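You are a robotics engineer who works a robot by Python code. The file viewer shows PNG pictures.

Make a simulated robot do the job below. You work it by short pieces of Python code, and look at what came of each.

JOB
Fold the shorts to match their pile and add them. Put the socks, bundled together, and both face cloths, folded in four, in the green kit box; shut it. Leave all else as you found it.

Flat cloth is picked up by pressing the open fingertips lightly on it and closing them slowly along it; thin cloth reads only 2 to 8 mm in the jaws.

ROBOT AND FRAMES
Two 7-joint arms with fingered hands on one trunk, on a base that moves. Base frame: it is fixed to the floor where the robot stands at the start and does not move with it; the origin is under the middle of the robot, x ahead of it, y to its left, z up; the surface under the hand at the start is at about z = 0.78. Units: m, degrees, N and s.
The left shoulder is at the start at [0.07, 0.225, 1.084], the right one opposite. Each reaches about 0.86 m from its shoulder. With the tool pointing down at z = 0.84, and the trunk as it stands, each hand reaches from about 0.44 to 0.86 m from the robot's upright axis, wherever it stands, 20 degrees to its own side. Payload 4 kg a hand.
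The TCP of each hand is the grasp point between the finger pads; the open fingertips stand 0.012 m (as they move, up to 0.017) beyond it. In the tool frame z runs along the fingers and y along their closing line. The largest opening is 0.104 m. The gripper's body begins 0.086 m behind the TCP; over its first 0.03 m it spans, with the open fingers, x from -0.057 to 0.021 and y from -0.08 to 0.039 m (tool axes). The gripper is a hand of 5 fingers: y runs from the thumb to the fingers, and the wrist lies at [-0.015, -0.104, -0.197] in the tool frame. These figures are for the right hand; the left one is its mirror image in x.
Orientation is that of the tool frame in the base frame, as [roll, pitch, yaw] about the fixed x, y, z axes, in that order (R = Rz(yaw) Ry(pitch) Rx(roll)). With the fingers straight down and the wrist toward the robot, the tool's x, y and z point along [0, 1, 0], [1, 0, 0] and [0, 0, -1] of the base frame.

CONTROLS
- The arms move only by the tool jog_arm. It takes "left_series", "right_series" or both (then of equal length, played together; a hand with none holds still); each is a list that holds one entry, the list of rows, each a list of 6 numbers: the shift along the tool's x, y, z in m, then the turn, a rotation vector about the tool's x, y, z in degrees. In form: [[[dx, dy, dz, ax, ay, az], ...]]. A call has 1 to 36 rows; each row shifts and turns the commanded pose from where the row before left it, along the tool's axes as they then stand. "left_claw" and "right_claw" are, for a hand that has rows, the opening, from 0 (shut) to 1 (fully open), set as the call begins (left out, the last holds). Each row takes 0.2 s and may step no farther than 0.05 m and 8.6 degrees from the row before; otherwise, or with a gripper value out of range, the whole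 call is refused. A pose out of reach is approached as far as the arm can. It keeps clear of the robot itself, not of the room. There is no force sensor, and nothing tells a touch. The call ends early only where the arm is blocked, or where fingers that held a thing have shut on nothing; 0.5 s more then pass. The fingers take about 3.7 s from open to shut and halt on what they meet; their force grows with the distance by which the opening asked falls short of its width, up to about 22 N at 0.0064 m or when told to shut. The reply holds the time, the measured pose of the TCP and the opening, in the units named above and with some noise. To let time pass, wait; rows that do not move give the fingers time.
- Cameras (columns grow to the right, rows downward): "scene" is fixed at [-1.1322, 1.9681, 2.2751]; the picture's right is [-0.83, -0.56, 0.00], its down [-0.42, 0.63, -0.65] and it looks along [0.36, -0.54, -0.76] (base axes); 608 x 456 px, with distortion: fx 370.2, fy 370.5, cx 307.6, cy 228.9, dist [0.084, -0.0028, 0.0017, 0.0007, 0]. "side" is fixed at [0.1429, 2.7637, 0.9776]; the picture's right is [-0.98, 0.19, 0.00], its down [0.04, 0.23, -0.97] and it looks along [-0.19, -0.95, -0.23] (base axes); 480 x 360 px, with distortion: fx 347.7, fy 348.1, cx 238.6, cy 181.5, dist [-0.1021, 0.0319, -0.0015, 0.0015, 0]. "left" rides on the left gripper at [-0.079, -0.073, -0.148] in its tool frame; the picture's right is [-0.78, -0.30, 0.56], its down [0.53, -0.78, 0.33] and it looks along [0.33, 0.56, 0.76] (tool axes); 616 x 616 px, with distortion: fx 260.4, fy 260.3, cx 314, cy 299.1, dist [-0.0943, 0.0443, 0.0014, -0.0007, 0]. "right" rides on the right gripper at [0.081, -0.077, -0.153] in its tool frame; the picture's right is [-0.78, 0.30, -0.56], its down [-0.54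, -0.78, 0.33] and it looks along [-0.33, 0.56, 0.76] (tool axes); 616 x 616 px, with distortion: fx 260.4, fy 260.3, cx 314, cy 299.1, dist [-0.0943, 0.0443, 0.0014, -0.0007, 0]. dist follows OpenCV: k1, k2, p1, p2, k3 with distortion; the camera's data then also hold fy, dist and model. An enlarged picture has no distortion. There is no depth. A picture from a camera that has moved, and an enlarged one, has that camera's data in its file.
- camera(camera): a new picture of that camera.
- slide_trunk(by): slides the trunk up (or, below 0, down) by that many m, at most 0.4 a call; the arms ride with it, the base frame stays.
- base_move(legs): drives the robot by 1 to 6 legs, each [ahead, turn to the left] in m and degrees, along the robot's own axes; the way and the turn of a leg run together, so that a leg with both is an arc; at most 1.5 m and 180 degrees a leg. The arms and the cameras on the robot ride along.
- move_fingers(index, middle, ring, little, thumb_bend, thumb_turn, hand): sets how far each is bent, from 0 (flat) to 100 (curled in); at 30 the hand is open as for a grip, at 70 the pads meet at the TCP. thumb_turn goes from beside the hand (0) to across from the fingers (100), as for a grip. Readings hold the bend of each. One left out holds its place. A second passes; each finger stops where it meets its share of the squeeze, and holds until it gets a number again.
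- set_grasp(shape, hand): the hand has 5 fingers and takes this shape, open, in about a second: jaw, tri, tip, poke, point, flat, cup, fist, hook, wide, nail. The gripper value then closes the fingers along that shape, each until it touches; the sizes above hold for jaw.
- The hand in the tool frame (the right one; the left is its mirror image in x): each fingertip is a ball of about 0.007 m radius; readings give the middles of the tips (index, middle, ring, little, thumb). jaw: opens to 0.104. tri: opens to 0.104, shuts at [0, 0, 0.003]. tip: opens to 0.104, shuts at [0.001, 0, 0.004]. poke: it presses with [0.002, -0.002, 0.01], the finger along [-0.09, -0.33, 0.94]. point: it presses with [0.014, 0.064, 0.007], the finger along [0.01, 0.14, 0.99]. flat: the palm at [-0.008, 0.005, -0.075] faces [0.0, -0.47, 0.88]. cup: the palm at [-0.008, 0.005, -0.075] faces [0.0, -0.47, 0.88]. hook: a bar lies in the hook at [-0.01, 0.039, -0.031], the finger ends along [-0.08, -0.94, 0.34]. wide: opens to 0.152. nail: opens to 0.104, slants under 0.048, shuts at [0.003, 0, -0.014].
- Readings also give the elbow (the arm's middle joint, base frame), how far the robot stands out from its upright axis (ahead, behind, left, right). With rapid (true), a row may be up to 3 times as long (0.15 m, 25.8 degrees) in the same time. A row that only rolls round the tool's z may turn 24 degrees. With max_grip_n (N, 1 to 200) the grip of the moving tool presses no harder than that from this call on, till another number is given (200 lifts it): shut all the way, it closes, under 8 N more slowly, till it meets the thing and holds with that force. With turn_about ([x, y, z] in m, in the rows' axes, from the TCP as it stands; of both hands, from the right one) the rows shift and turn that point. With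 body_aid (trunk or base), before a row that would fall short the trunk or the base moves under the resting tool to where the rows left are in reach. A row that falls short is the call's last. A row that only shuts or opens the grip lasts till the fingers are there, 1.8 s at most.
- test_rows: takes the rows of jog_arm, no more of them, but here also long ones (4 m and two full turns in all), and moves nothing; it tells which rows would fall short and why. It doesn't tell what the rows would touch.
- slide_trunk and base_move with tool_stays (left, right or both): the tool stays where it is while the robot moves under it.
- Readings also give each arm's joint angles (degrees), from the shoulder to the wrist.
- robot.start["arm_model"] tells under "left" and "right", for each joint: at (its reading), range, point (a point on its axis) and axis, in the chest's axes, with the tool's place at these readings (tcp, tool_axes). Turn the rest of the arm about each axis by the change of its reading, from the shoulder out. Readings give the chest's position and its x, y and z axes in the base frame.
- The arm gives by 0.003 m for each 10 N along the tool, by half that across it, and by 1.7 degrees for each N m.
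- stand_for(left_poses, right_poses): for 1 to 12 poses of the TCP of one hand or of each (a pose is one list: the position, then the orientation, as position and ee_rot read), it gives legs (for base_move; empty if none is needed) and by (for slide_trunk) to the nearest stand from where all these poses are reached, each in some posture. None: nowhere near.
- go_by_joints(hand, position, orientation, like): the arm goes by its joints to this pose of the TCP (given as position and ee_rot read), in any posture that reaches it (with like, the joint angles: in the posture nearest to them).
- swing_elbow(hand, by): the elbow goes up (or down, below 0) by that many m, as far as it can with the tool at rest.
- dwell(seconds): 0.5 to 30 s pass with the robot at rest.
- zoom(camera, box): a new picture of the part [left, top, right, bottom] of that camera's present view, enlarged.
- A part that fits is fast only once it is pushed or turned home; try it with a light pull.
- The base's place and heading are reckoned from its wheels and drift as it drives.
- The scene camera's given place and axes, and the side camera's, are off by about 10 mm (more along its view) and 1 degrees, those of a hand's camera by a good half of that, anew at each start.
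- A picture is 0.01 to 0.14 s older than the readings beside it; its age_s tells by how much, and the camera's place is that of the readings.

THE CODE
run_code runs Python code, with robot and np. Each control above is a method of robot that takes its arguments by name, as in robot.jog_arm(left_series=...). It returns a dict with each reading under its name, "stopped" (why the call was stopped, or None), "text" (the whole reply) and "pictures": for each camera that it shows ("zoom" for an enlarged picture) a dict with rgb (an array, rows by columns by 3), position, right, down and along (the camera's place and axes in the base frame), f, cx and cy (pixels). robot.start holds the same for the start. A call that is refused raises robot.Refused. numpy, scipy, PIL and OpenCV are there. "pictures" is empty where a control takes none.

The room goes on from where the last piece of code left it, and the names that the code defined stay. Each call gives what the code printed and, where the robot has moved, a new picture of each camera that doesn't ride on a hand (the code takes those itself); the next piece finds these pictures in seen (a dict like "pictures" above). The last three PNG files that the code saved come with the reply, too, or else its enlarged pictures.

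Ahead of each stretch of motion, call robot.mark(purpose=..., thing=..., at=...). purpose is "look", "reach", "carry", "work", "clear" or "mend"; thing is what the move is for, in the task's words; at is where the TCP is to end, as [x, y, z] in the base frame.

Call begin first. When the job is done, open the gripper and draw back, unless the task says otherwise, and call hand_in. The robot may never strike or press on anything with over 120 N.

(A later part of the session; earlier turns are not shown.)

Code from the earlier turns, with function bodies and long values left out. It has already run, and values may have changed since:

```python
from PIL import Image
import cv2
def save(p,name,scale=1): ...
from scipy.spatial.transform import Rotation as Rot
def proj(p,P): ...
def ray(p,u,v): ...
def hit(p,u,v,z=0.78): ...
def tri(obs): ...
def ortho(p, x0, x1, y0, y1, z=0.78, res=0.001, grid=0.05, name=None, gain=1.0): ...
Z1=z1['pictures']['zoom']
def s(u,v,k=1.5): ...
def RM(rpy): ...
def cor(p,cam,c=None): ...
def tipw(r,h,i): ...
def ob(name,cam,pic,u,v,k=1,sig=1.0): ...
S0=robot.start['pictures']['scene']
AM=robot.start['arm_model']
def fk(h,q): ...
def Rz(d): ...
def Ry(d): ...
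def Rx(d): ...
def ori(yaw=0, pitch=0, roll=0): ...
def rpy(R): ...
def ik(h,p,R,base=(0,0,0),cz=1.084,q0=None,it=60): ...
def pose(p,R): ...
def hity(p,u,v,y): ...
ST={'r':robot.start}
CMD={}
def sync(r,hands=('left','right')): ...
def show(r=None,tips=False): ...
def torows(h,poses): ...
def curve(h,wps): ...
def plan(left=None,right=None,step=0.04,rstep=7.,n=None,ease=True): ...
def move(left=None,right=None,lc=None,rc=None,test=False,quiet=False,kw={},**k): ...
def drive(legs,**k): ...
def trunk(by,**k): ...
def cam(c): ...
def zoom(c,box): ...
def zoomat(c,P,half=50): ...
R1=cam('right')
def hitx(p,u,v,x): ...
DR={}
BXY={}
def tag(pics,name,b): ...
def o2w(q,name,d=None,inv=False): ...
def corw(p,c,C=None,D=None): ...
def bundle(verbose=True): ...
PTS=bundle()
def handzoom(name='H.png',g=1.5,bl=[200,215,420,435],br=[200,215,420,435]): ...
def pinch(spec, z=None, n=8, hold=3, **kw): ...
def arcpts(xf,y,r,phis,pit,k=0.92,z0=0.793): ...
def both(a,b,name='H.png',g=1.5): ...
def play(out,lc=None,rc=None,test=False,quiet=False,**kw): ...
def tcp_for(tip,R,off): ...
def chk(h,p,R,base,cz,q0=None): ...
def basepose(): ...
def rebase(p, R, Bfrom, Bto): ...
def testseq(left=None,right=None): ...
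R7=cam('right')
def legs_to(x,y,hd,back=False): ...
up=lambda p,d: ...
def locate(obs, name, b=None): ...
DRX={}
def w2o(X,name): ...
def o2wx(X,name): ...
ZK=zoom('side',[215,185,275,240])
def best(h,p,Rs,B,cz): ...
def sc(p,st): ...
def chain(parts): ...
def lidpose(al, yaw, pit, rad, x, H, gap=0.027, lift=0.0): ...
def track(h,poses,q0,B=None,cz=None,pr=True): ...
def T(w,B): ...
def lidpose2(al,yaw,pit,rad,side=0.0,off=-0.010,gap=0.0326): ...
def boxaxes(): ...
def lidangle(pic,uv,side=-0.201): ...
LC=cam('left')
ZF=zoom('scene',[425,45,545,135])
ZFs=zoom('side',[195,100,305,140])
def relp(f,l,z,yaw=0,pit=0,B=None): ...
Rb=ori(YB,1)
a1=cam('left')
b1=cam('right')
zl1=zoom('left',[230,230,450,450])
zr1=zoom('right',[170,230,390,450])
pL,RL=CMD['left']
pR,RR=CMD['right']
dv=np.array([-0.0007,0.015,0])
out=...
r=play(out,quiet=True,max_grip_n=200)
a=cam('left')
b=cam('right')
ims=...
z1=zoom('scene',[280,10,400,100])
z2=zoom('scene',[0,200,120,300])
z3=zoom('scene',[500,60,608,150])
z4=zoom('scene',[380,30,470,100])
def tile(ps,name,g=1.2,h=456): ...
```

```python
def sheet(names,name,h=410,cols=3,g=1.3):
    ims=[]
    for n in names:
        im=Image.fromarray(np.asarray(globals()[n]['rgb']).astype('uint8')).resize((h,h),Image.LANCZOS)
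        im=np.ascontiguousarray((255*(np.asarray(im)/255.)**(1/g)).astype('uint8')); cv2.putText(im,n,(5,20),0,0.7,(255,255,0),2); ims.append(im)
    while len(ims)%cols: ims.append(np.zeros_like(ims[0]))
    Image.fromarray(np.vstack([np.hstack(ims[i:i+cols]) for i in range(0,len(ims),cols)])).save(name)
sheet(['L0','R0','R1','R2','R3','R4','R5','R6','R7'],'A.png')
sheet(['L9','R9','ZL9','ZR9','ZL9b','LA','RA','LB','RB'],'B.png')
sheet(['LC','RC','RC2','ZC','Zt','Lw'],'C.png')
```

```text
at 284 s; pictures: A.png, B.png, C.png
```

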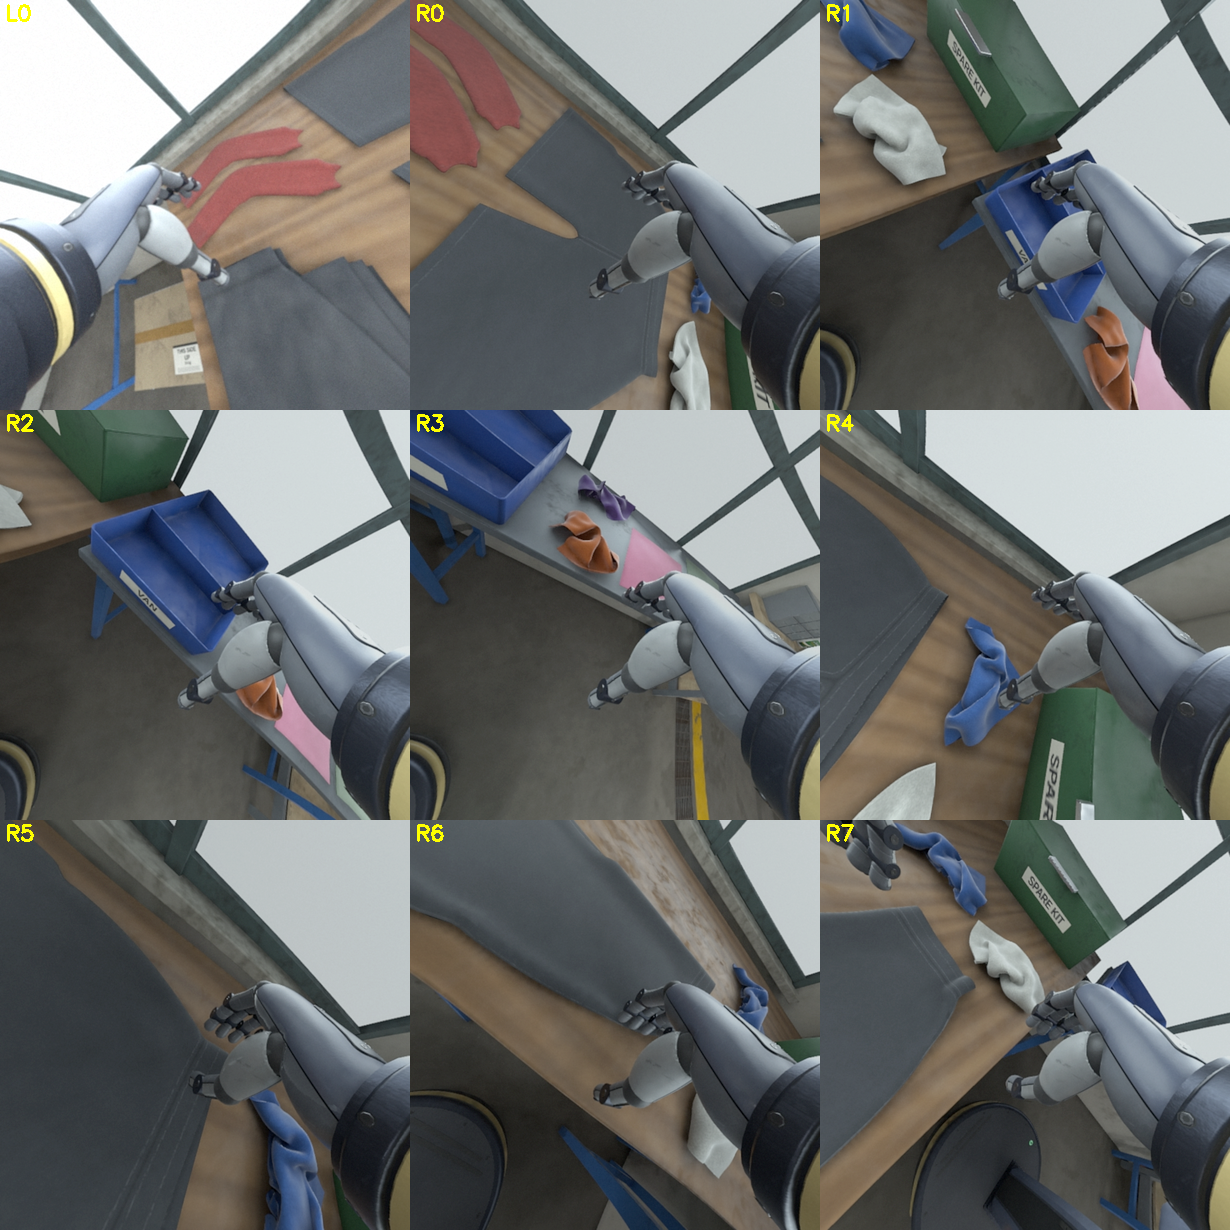

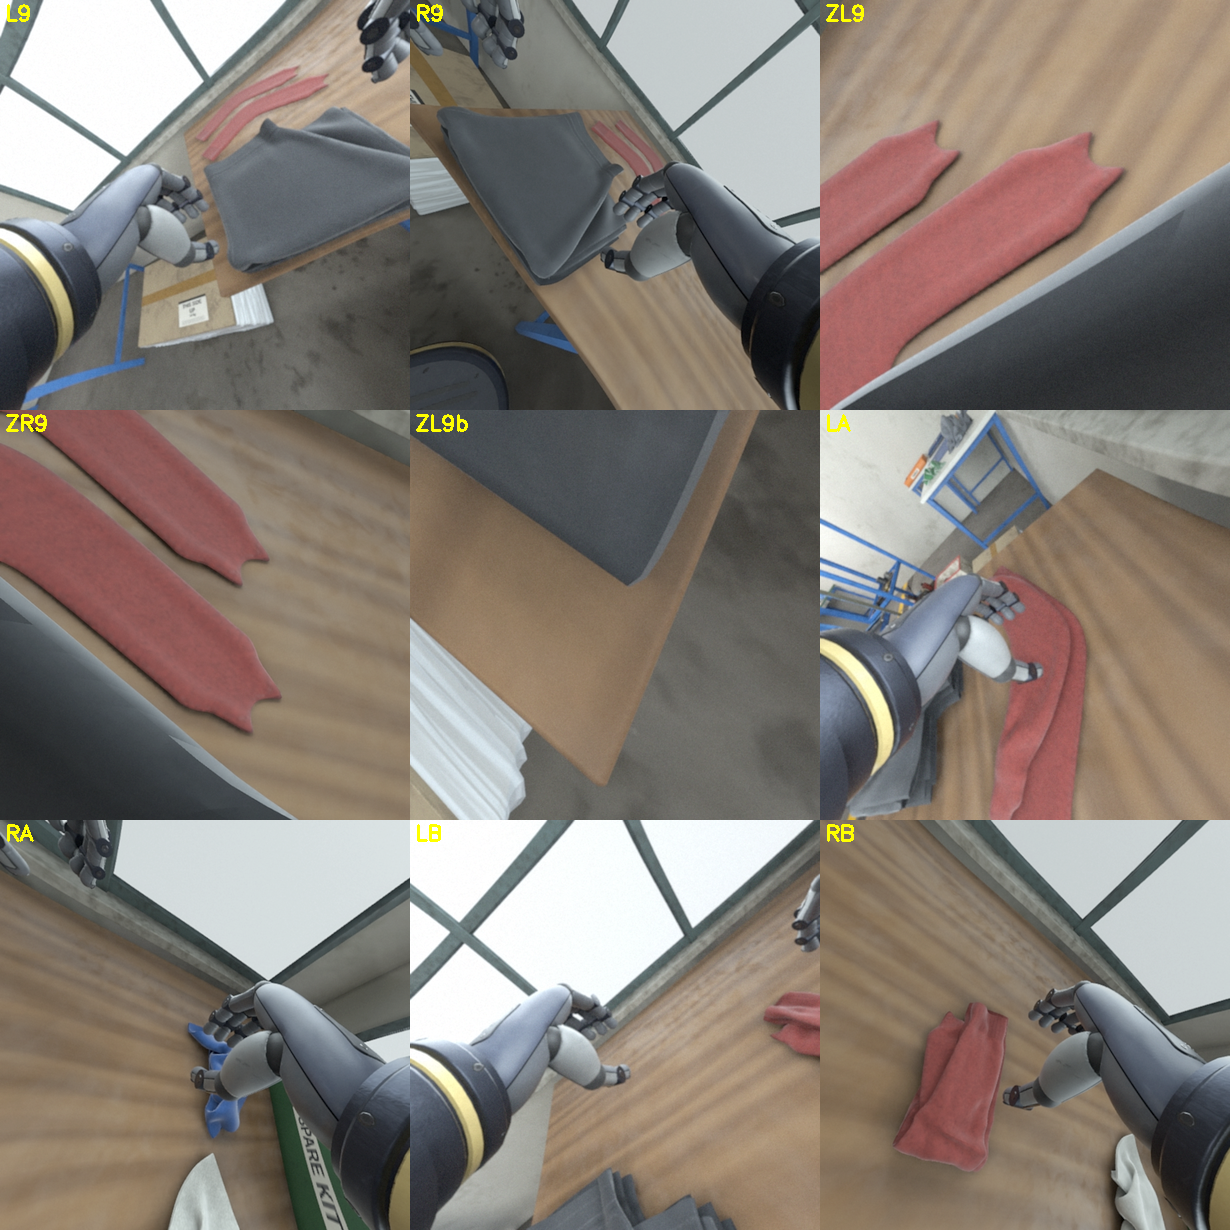

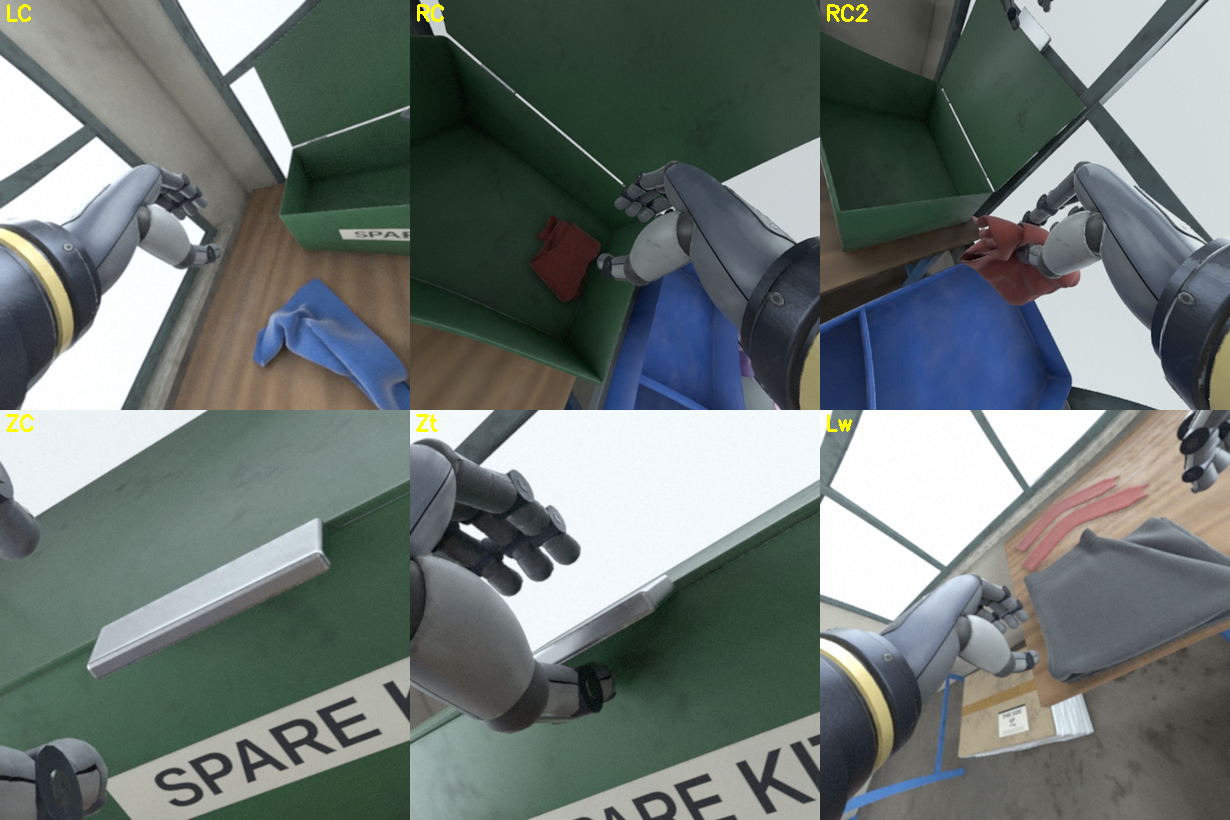

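```python
zo=zoom('left',[70,400,290,616])
zw=zoomat('scene',[0.45,-0.6,0.8],40)
def crop(p,box):
    q=dict(p); q['rgb']=np.asarray(p['rgb'])[box[1]:box[3],box[0]:box[2]]; return q
tile([zo,crop(LC,[360,400,616,616]),crop(R1,[0,90,220,300]),zw],'Z.png',1.1,h=520)
print({k:np.round(v,3) for k,v in PTS.items()}); print(DRX,BXY)
```

```text
{'benchFL': array([ 0.223, -0.7  ,  0.806]), 'binBL': array([ 0.215, -1.116,  0.864]), 'binFL': array([ 0.213, -0.719,  0.87 ]), 'boxBFL': array([ 0.723, -0.836,  0.778]), 'boxBFR': array([ 0.326, -0.835,  0.779]), 'boxTBR': array([ 0.324, -1.077,  0.929]), 'boxTFL': array([ 0.723, -0.835,  0.929]), 'boxTFR': array([ 0.322, -0.831,  0.932]), 'crotch': array([ 0.614, -0.242,  0.782]), 'cuffFn': array([0.766, 0.367, 0.784]), 'cuffNn': array([0.634, 0.366, 0.783]), 'hemFI': array([ 0.651, -0.053,  0.781]), 'hemFO': array([ 0.931, -0.052,  0.783]), 'hemNI': array([ 0.58 , -0.052,  0.78 ]), 'hemNO': array([ 0.302, -0.056,  0.783]), 'labBL': array([ 0.624, -0.832,  0.835]), 'labBR': array([ 0.423, -0.831,  0.837]), 'notch': array([ 0.813, -0.493,  0.784]), 'pileFL': array([0.555, 0.388, 0.803]), 't1': array([ 0.766, -0.005,  0.781]), 't2': array([0.729, 0.022, 0.782]), 't3': array([ 0.636, -0.005,  0.78 ]), 't4': array([0.599, 0.022, 0.782]), 'tFL': array([0.964, 0.447, 0.779]), 'tNL': array([0.274, 0.445, 0.778]), 'tNR': array([ 0.276, -1.124,  0.778]), 'tabL': array([ 0.576, -0.808,  0.931]), 'tabR': array([ 0.474, -0.807,  0.93 ]), 'waistF': array([ 0.809, -0.533,  0.789]), 'waistN': array([ 0.417, -0.533,  0.784]), 'wh1': array([ 0.55 , -0.647,  0.794]), 'wh2': array([ 0.457, -0.562,  0.802]), 'wh3': array([ 0.306, -0.679,  0.784]), 'wh4': array([ 0.366, -0.713,  0.783])}
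{'s9': array([-0.0167, -0.003 , -0.0027]), 'sA': array([-0.0159, -0.0109, -0.0212]), 'sC': array([-0.0226,  0.0199, -0.0431])} {'s1': array([ 0.028, -0.045,  0.   ]), 's2': array([ 0.027, -0.041,  0.   ]), 's3': array([0.   , 0.026, 0.   ]), 's4': array([ 0.167, -0.383,  0.   ]), 's9': array([-0.0453, -0.0699,  0.    ]), 'sA': array([ 0.2571, -0.3848,  0.    ]), 'sC': array([ 0.1295, -0.3817,  0.    ])}
at 284 s; pictures: Z.png
```

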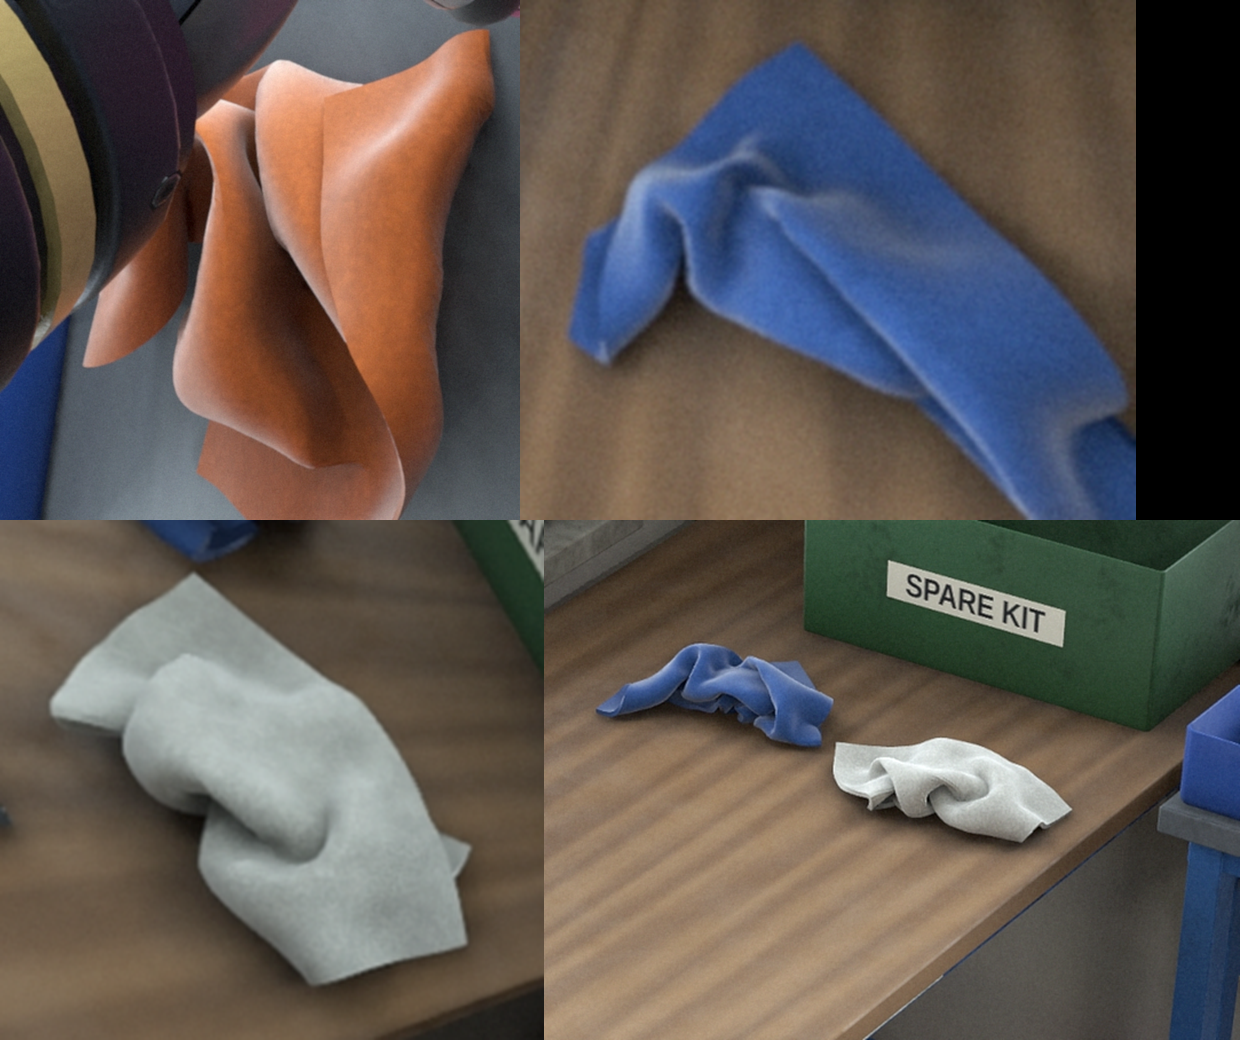

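```python
print({h:AM[h]['range'] for h in AM})
robot.mark(purpose='clear',thing='pink cloth on the other bench',at=[-0.45,-0.80,1.03])
B=basepose(); print(B)
pL,RL=CMD['left']; pR,RR=CMD['right']
gl=relp(0.50,0.17,1.03,0,0); gr=relp(0.48,-0.17,1.03,0,0)
WL=[(up(pL,0.04),None),gl]; WR=[(up(pR,0.04),None),gr]
t=move(left=WL,right=WR,test=True)
```

```text
{'left': [[-66.0, 170.0], [-23.0, 147.0], [-147.0, 147.0], [2.0, 144.0], [-164.0, 164.0], [-115.0, 115.0], [-172.0, 172.0]], 'right': [[-66.0, 170.0], [-23.0, 147.0], [-147.0, 147.0], [2.0, 144.0], [-164.0, 164.0], [-115.0, 115.0], [-172.0, 172.0]]}
[ -0.6763  -0.343  -85.9115]
every row is in reach
left fingertips at the last pose, as now bent (base frame): [[-0.475, -0.865, 1.026], [-0.458, -0.864, 1.026], [-0.441, -0.862, 1.03], [-0.427, -0.864, 1.042], [-0.474, -0.791, 1.027]]
right fingertips at the last pose, as now bent (base frame): [[-0.802, -0.893, 1.026], [-0.819, -0.894, 1.025], [-0.836, -0.896, 1.029], [-0.851, -0.893, 1.047], [-0.817, -0.775, 1.028]]
at 284 s; pictures: scene, side
```

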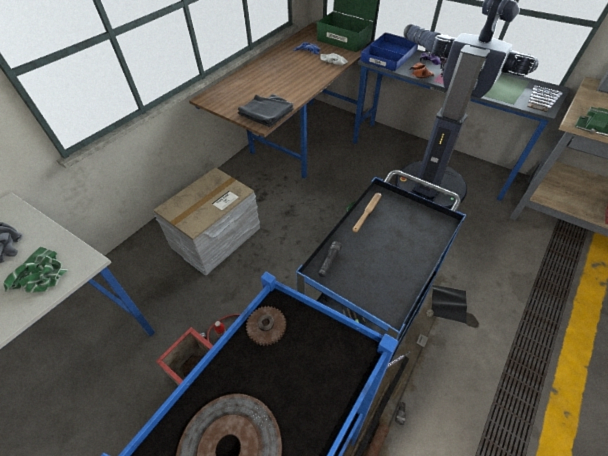

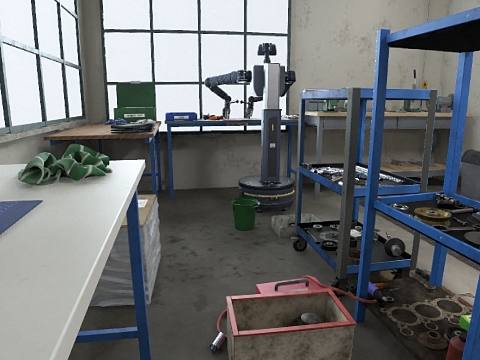

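```python
r=move(left=WL,right=WR,lc=0.62,rc=0.62,quiet=True); show(r)
a=cam('left');b=cam('right'); both(a,b,'H.png',1.3)
```

```text
t 287.8 stopped None base [-0.6761, -0.3435, -86.0] chest z 1.2032
  left [-0.4715, -0.8284, 1.0298] [179.9, 0.0, 3.9] w 0.0636 dev [-0.4  1.2 -0.2] q [103.9, 52.2, -101.2, 126.0, 60.4, -75.4, 78.9]
  right [-0.8122, -0.8347, 1.0292] [179.9, 0.1, 4.3] w 0.0654 dev [-0.6 -0.8 -0.8] q [86.4, 53.9, -81.1, 129.7, -123.7, 86.2, -105.2]
at 288 s; pictures: scene, side, H.png
```

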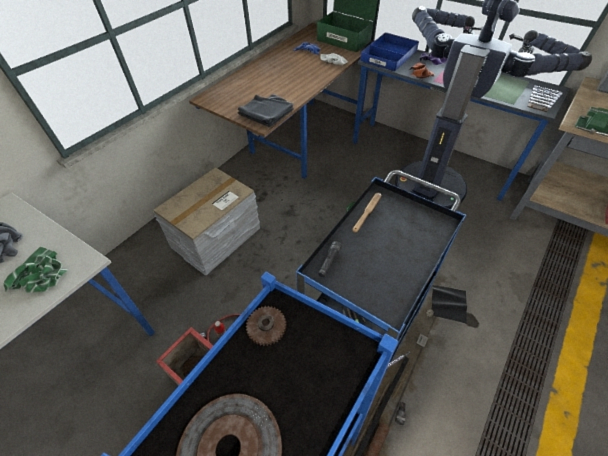

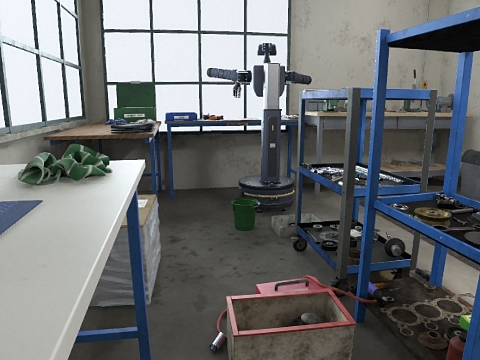

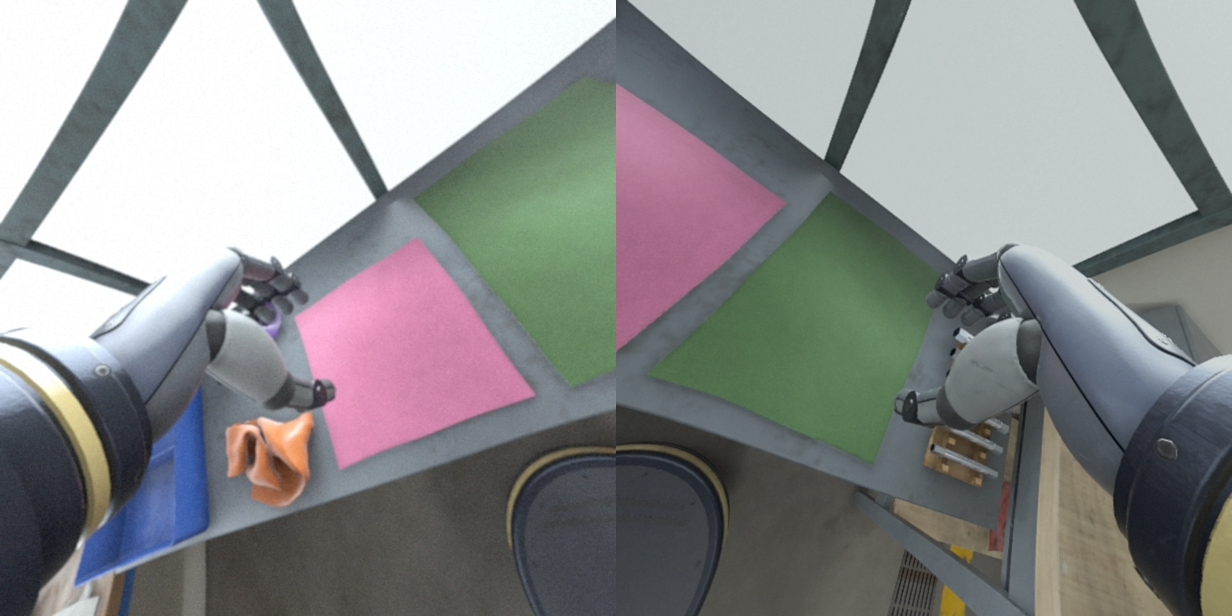

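```python
i1=ortho(cor(a,'left'),-1.2,0.3,-1.2,-0.55,z=0.80,res=0.0013,grid=0.1,gain=1.3)
i2=ortho(cor(b,'right'),-1.2,0.3,-1.2,-0.55,z=0.80,res=0.0013,grid=0.1,gain=1.3)
Image.fromarray(np.hstack([i1,i2])).save('O.png')
print(ST['r']['stands out'],ST['r']['left_elbow'],ST['r']['right_elbow'])
```

```text
[0.57, 0.27, 0.54, 0.55] [-0.183, -0.591, 1.252] [-1.135, -0.657, 1.193]
at 288 s; pictures: O.png
```

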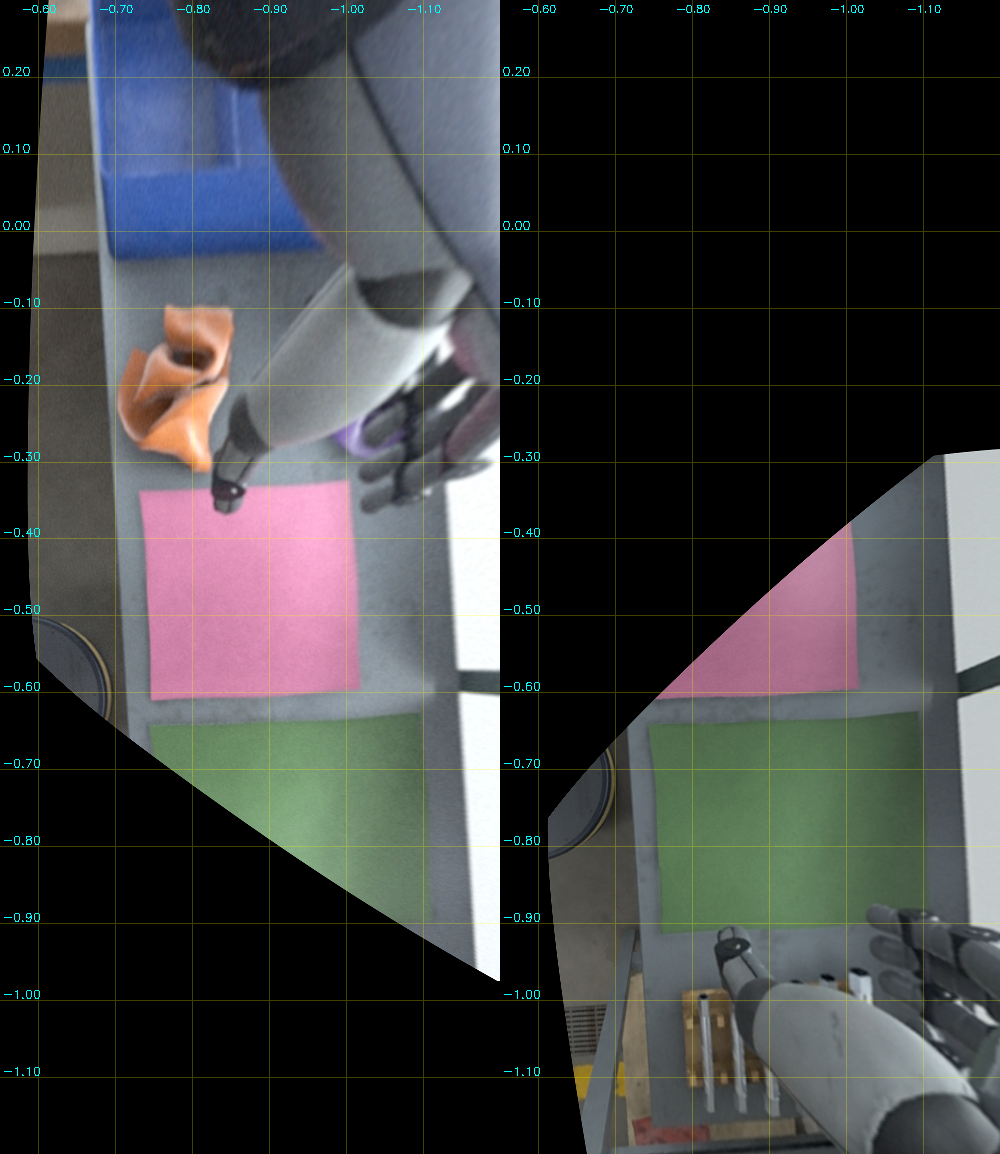

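```python
robot.mark(purpose='reach',thing='face cloths (white and blue, by the kit box)',at=[0.38,-0.35,1.03])
r=drive([[0,85.5],[0.56,0]])
a=cam('left');b=cam('right'); both(a,b,'H.png',1.3); LE,RE=a,b
```

```text
t 294.8 stopped None base [-0.1243, -0.3566, -1.5] chest z 1.2033
  left [0.3768, -0.1996, 1.0311] [179.8, 0.0, 88.9] w 0.0636 dev [0. 0. 0.] q [103.9, 51.9, -101.1, 125.9, 60.4, -75.9, 79.4]
  right [0.3505, -0.5384, 1.0297] [179.8, 0.0, 88.9] w 0.0654 dev [0. 0. 0.] q [86.4, 53.8, -81.0, 129.8, -123.7, 86.3, -105.1]
at 295 s; pictures: scene, side, H.png
```

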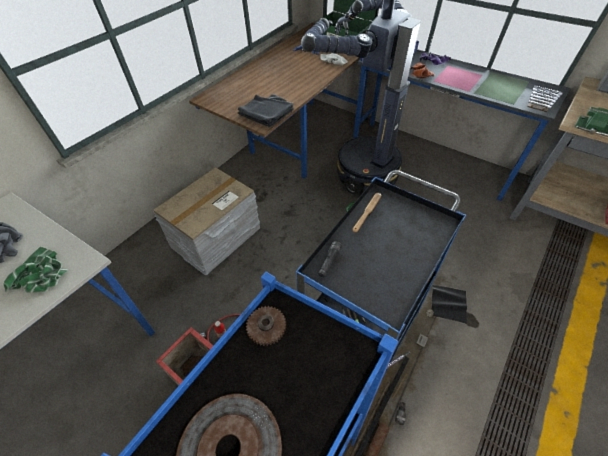

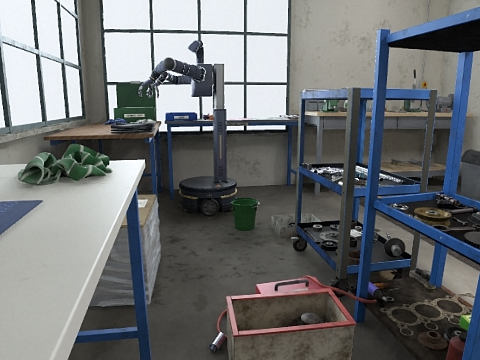

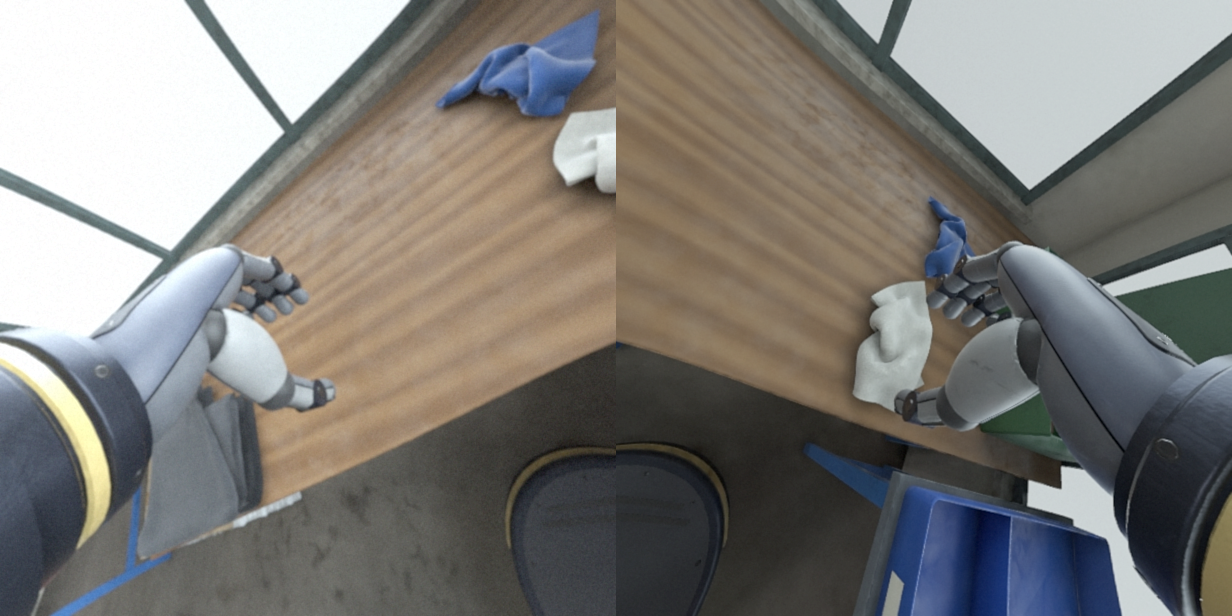

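```python
d=locate([('right',RE,277,473,PTS['benchFL']),('right',RE,445,487,PTS['tNR']),('right',RE,308,281,PTS['wh1']),('right',RE,255,296,PTS['wh2']),('left',LE,572,113,PTS['wh1']),('left',LE,568,186,PTS['wh2']),('left',LE,140,561,PTS['tNL'])],'sE')
b_=basepose(); print('base world',o2wx([b_[0],b_[1],0],'sE'),b_[2]+np.degrees(d[2]))
ZE1=zoom('right',[210,265,360,415]); ZE2=zoom('left',[430,0,616,186]); ZE3=zoom('right',[270,180,380,290])
ZE4=zoom('side',[90,100,170,160])
tile([ZE1,ZE2,ZE3,ZE4],'Z.png',1.0,h=616)
```

```text
drift [-0.0254 -0.0112] -2.17648271753286 res [ 5.2  5.4 -0.5  1.8 -0.1 -0.5 -0.1 -0.3 -0.5  1.4 -0.4 -3.8 10.5  0.1]
base world [-0.151 -0.368  0.   ] -3.482992014754381
at 295 s; pictures: Z.png
```

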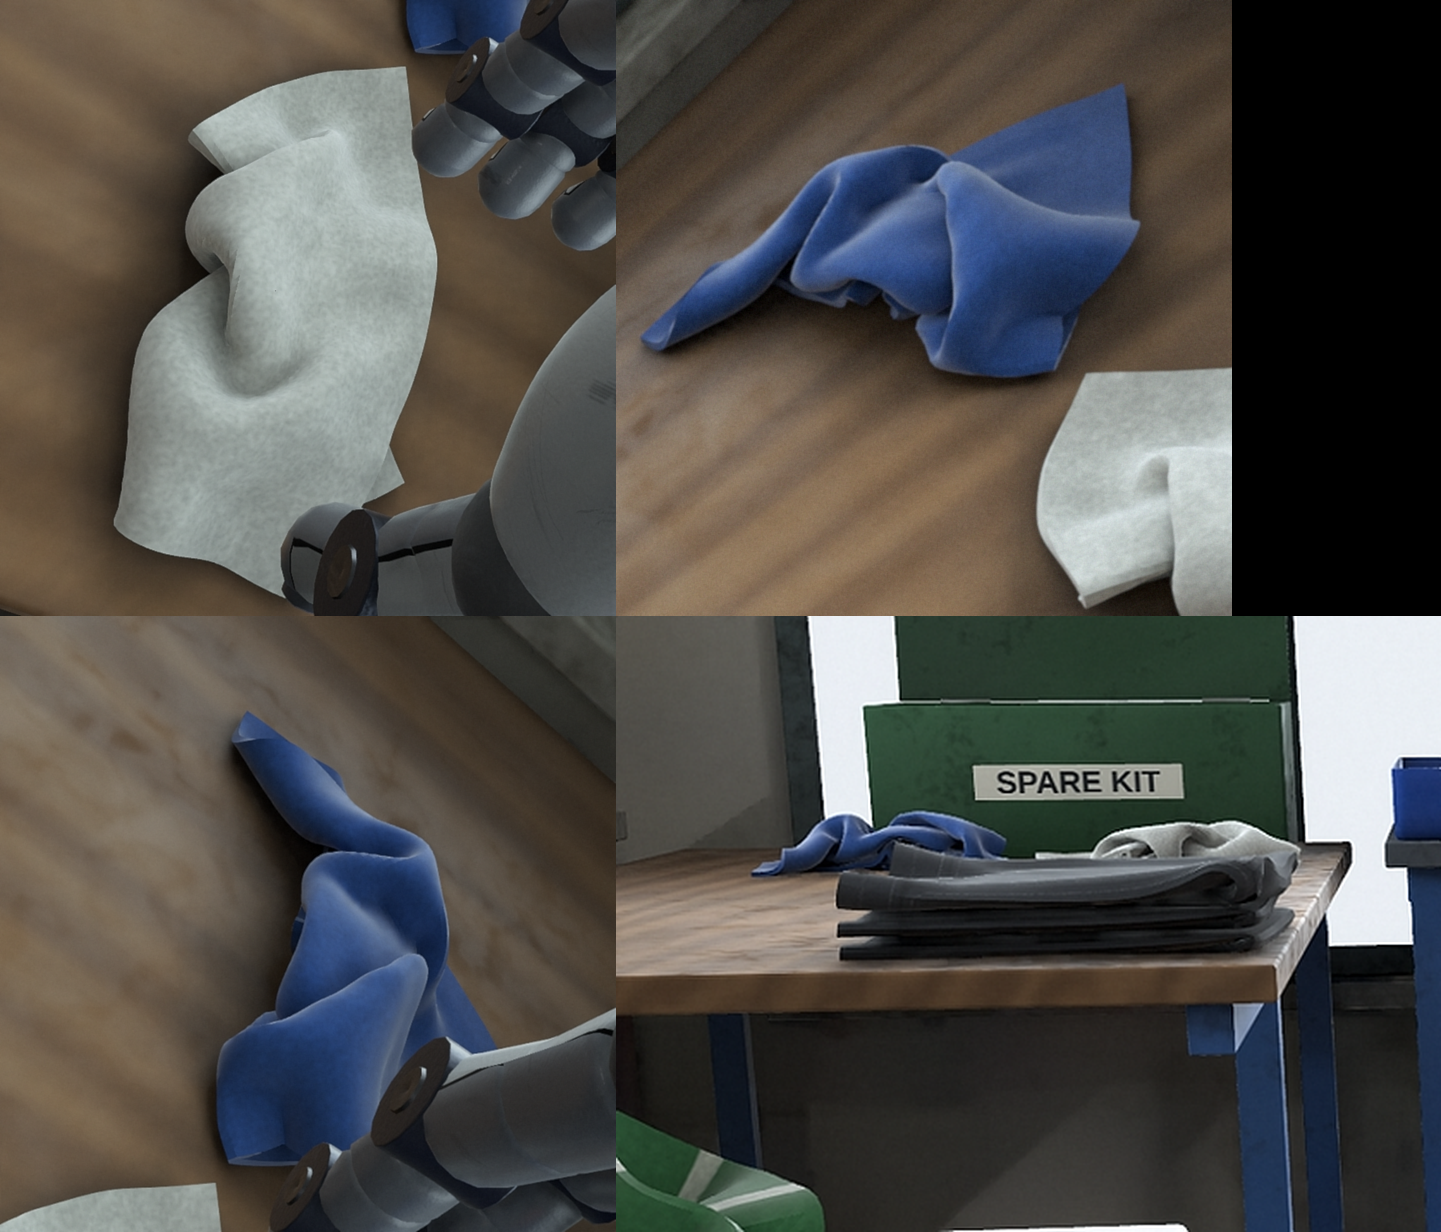

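```python
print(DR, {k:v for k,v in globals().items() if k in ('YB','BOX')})
def W(p,c,name): return o2w(cor(p,c),name,DRX.get(name,DR.get(name)))
ims=[]
for p,c,n in ((RE,'right','sE'),(R1,'right','s1'),(R7,'right','s3')):
    try: ims.append(ortho(W(p,c,n),0.26,0.60,-0.78,-0.50,z=0.79,res=0.0007,grid=0.05,gain=1.0))
    except Exception as e: print(n,e)
Image.fromarray(np.hstack(ims)).save('O.png')
ZS_E=zoomat('scene',[0.45,-0.63,0.8],22); save(ZS_E,'Z.png',1.5)
```

```text
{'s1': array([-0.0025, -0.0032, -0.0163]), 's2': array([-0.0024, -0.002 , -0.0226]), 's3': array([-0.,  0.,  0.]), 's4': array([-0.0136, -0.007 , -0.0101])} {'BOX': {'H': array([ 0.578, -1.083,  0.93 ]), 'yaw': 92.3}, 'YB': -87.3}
at 295 s; pictures: O.png, Z.png
```

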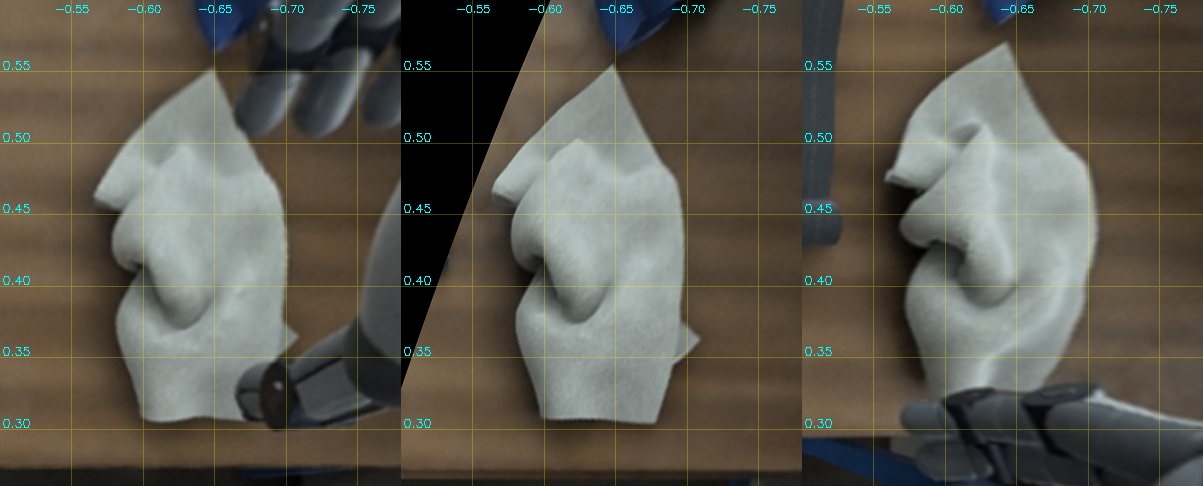

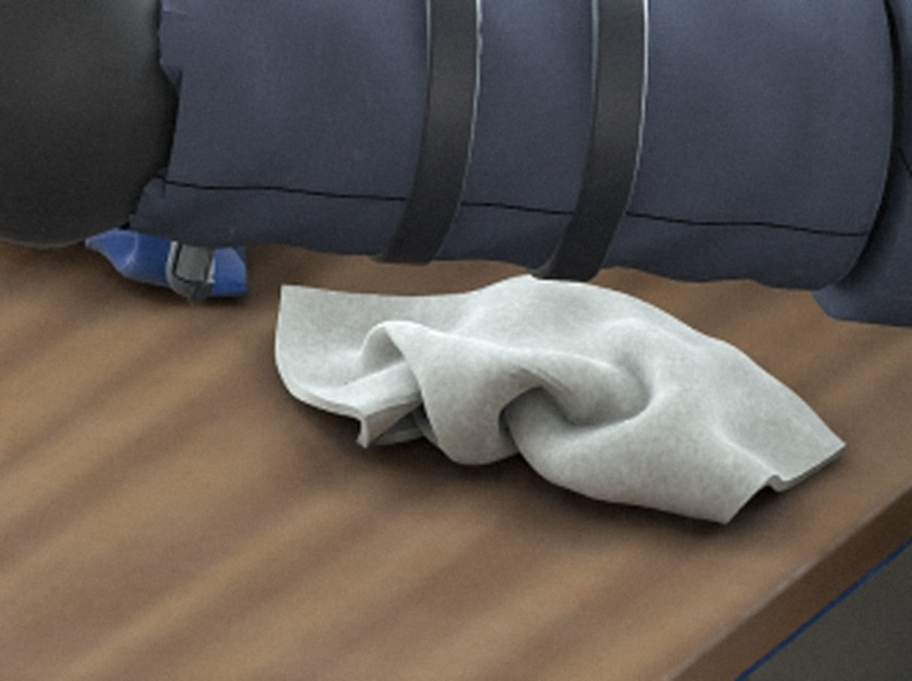

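```python
qL=np.array(ST['r']['left_joint angles']); qR=np.array(ST['r']['right_joint angles'])
pLw=np.array([0.523,-0.643,0.789]); pRw=np.array([0.323,-0.66,0.789])
for base in ((0.10,-0.365,-30),(0.10,-0.365,-45),(0.10,-0.365,-57),(0.04,-0.35,-45)):
  for cz in (1.203,1.30):
    print(base,cz)
    for y in (-70,-85,-100): print('   ',y,chk('left',pLw,ori(y,1),base,cz,qL))
    for y in (-35,-50,-70): print('   ',y,chk('right',pRw,ori(y,1),base,cz,qR))
```

```text
(0.1, -0.365, -30) 1.203
    -70 l e0.000 m 47 [ 59  24 -90  96  33 -51  46]
    -85 l e0.000 m 48 [ 61  25 -91  93  49 -42  23]
    -100 l e0.000 m 48 [ 63  25 -92  88  70 -39  -6]
    -35 r e0.056 m  2 [  82   30 -140  135 -162   86  -45]
    -50 r e0.000 m  5 [  77   29 -132  133 -159   96  -38]
    -70 r e0.000 m 13 [  82   19 -134  129 -140   98  -15]
(0.1, -0.365, -30) 1.3
    -70 l e0.000 m 42 [ 49  19 -91  82  26 -40  44]
    -85 l e0.000 m 43 [ 54  20 -95  78  45 -31  20]
    -100 l e0.000 m  5 [  81    5 -142   72   46    2   50]
    -35 r e0.065 m  2 [  75   20 -145  119 -162   79  -33]
    -50 r e0.011 m  2 [  72   19 -144  117 -162   86  -26]
    -70 r e0.000 m 12 [  66   19 -134  113 -152   94  -19]
(0.1, -0.365, -45) 1.203
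    -70 l e0.000 m 35 [ 55  43 -88 109  26 -53  58]
    -85 l e0.000 m 38 [ 58  45 -89 106  39 -42  37]
    -100 l e0.000 m 42 [ 61  45 -91 102  59 -35   9]
    -35 r e0.023 m  2 [  78   23 -128  127 -162   80  -63]
    -50 r e0.000 m  9 [  79   16 -129  125 -155   89  -47]
    -70 r e0.000 m 17 [  83    6 -130  120 -138   93  -26]
(0.1, -0.365, -45) 1.3
    -70 l e0.000 m 50 [ 46  38 -88  94  16 -43  59]
    -85 l e0.000 m 52 [ 50  39 -93  92  30 -31  39]
    -100 l e0.000 m 44 [  59   38 -103   87   55  -20   11]
    -35 r e0.051 m  2 [  77    8 -145  111 -162   71  -42]
    -50 r e0.006 m  2 [  71   10 -137  109 -162   81  -41]
    -70 r e0.000 m 13 [  68    7 -132  105 -151   89  -30]
(0.1, -0.365, -57) 1.203
    -70 l e0.000 m 26 [ 50  59 -86 118  20 -53  67]
    -85 l e0.000 m 29 [ 53  61 -88 115  31 -40  48]
    -100 l e0.000 m 33 [ 56  62 -90 111  50 -32  20]
    -35 r e0.003 m  2 [  73   16 -120  119 -162   76  -76]
    -50 r e0.000 m 10 [  79    7 -125  117 -154   83  -56]
    -70 r e0.000 m 20 [  81   -2 -127  112 -139   90  -37]
(0.1, -0.365, -57) 1.3
    -70 l e0.000 m 41 [ 40  52 -86 103   8 -44  72]
    -85 l e0.000 m 44 [ 44  54 -90 100  18 -31  55]
    -100 l e0.000 m 47 [  53   54 -100   96   37  -19   30]
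    -35 r e0.054 m  2 [  74    4 -139  104 -162   65  -57]
    -50 r e0.004 m  2 [  69    3 -133  102 -162   76  -52]
    -70 r e0.000 m 12 [  66   -2 -130   98 -152   86  -40]
(0.04, -0.35, -45) 1.203
    -70 l e0.000 m 45 [ 58  43 -87  99  36 -46  48]
    -85 l e0.000 m 49 [ 61  45 -89  95  53 -37  23]
    -100 l e0.000 m 54 [ 62  44 -89  90  76 -34 -10]
    -35 r e0.000 m  4 [  73   23 -117  116 -160   76  -74]
    -50 r e0.000 m 13 [  79   14 -123  114 -151   83  -55]
    -70 r e0.000 m 22 [  82    5 -125  109 -136   89  -36]
(0.04, -0.35, -45) 1.3
    -70 l e0.000 m 58 [ 50  37 -89  85  27 -35  50]
    -85 l e0.000 m 51 [ 56  38 -96  81  48 -24  24]
    -100 l e0.000 m  8 [  80   26 -139   75   34    4   58]
    -35 r e0.034 m  2 [  72   12 -133  102 -162   65  -58]
    -50 r e0.000 m  4 [  68   11 -127   99 -160   76  -53]
    -70 r e0.000 m 17 [  68    4 -127   94 -147   84  -38]
at 295 s; pictures: none, as the robot has not moved
```

```python
def unflip(q): 
    q=np.array(q,float); q[4]+=180 if q[4]<0 else -180; q[5]*=-1; q[6]+=180 if q[6]<0 else -180; return q
qRu=unflip(qR); print(qRu)
BW=(0.08,-0.365,-40)
for z in (0.97,0.789):
    for y in (-35,-50,-70): print(z,y,chk('right',[0.323,-0.66,z],ori(y,1),BW,1.203,qRu),'|',chk('left',[0.523,-0.643,z],ori(y-45,1),BW,1.203,qL))
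# lay-down at heading 0
for x,z in ((0.72,1.05),(0.5,1.05),(0.5,0.92),(0.75,0.79),(0.48,0.79)):
    print(x,z,chk('right',[x,-0.45,z],ori(40,1),(0.08,-0.365,0),1.203,qRu),'|',chk('left',[x,-0.24,z],ori(-35,1),(0.08,-0.365,0),1.203,qL))
```

```text
[ 86.4  53.8 -81.  129.8  56.3 -86.3  74.9]
0.97 -35 r e0.011 m  2 [  92   33 -101  142   46  -93  106] | l e0.000 m 30 [ 81  43 -86 114  62 -58  36]
0.97 -50 r e0.000 m  4 [ 100   24 -108  140   55  -97  127] | l e0.000 m 35 [ 80  44 -85 109  76 -54  12]
0.97 -70 r e0.000 m 10 [ 108   15 -113  134   70  -98  149] | l e0.000 m 43 [ 78  42 -81 101  94 -57 -21]
0.789 -35 r e0.000 m 17 [ 39  36 -86 127   3 -87  83] | l e0.000 m 44 [ 59  39 -89 100  40 -43  36]
0.789 -50 r e0.000 m 15 [  40   31  -88  124    3 -100   96] | l e0.000 m 48 [ 62  39 -91  96  60 -37   9]
0.789 -70 r e0.000 m  2 [  47   24  -94  119   13 -113  119] | l e0.000 m 56 [ 61  37 -87  88  87 -41 -33]
0.72 1.05 r e0.000 m 50 [ 85  33 -75  84  77 -65  11] | l e0.000 m 54 [ 89  38 -81  87  80 -61  15]
0.5 1.05 r e0.000 m 10 [ 89  51 -79 134  70 -70  47] | l e0.000 m  8 [ 94  59 -84 136  71 -68  47]
0.5 0.92 r e0.000 m 12 [ 65  51 -82 132  45 -64  46] | l e0.000 m 10 [ 69  58 -87 134  44 -60  50]
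0.75 0.79 r e0.000 m 46 [ 62  23 -79  60  70 -39  -4] | l e0.000 m 51 [ 65  28 -85  64  70 -36   3]
0.48 0.79 r e0.000 m 21 [ 45  48 -85 123  23 -53  46] | l e0.000 m 19 [ 48  55 -89 125  20 -50  53]
at 295 s; pictures: none, as the robot has not moved
```

```python
BW=np.array([0.055,-0.358,-40.])
B0=basepose()
pr_h,Rr_h=rebase(np.array([0.323,-0.66,0.95]),ori(-50,1),BW,B0)
pl_h,Rl_h=rebase(np.array([0.523,-0.643,0.97]),ori(-85,1),BW,B0)
q,e,m,P=ik('right',pr_h,Rr_h,B0,1.203,q0=qRu); print(np.round(q),e,m)
eul=lambda R:[float(v) for v in Rot.from_matrix(R).as_euler('xyz',degrees=True)]
robot.mark(purpose='reach',thing='white face cloth',at=[float(v) for v in pr_h])
try:
    r=robot.go_by_joints(hand='right',position=[float(v) for v in pr_h],orientation=eul(Rr_h),like=[float(v) for v in q])
    sync(r); show(r)
except robot.Refused as ex: print('refused',ex)
```

```text
[  94.   24. -106.  135.   50.  -97.  122.] 1.308709165581972e-15 9.407482772533996
t 300.1 stopped None base [-0.1243, -0.3566, -1.5] chest z 1.2029
  left [0.3781, -0.1995, 1.0304] [179.9, 0.0, 88.9] w 0.0636 dev [0. 0. 0.] q [104.1, 51.9, -101.1, 125.9, 60.5, -75.9, 79.4]
  right [0.2723, -0.4246, 0.9501] [179.1, -0.3, 78.5] w 0.0654 dev [0. 0. 0.] q [90.5, 25.3, -103.5, 134.9, 48.2, -99.9, 120.5]
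at 300 s; pictures: scene, side
```

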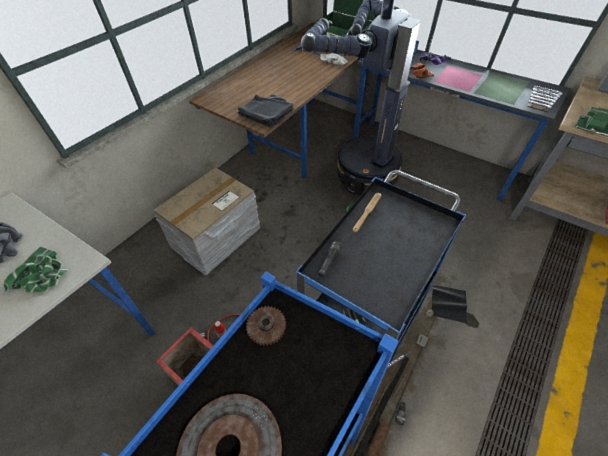

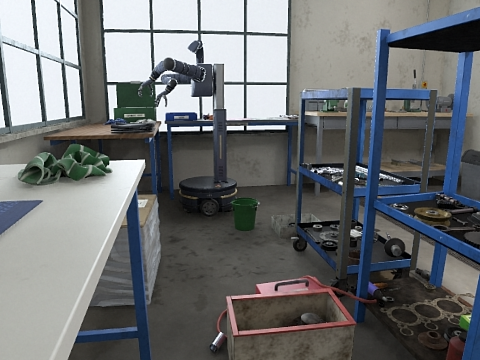

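```python
robot.mark(purpose='reach',thing='white face cloth',at=[float(v) for v in w2o([0.323,-0.66,0.95],'sE')])
r=drive([[0.206,4],[0,-40.5]])
a=cam('left');b=cam('right'); both(a,b,'H.png',1.2); LF,RF=a,b
```

```text
t 303.8 stopped None base [0.0822, -0.3573, -37.7] chest z 1.2029
  left [0.5793, -0.5273, 1.0304] [179.9, 0.0, 52.5] w 0.0636 dev [0. 0. 0.] q [104.0, 51.9, -101.1, 125.8, 60.5, -75.9, 79.3]
  right [0.3607, -0.6462, 0.9498] [179.0, 0.0, 42.2] w 0.0654 dev [0. 0. 0.] q [90.5, 25.2, -103.5, 134.7, 48.2, -100.0, 120.3]
at 304 s; pictures: scene, side, H.png
```

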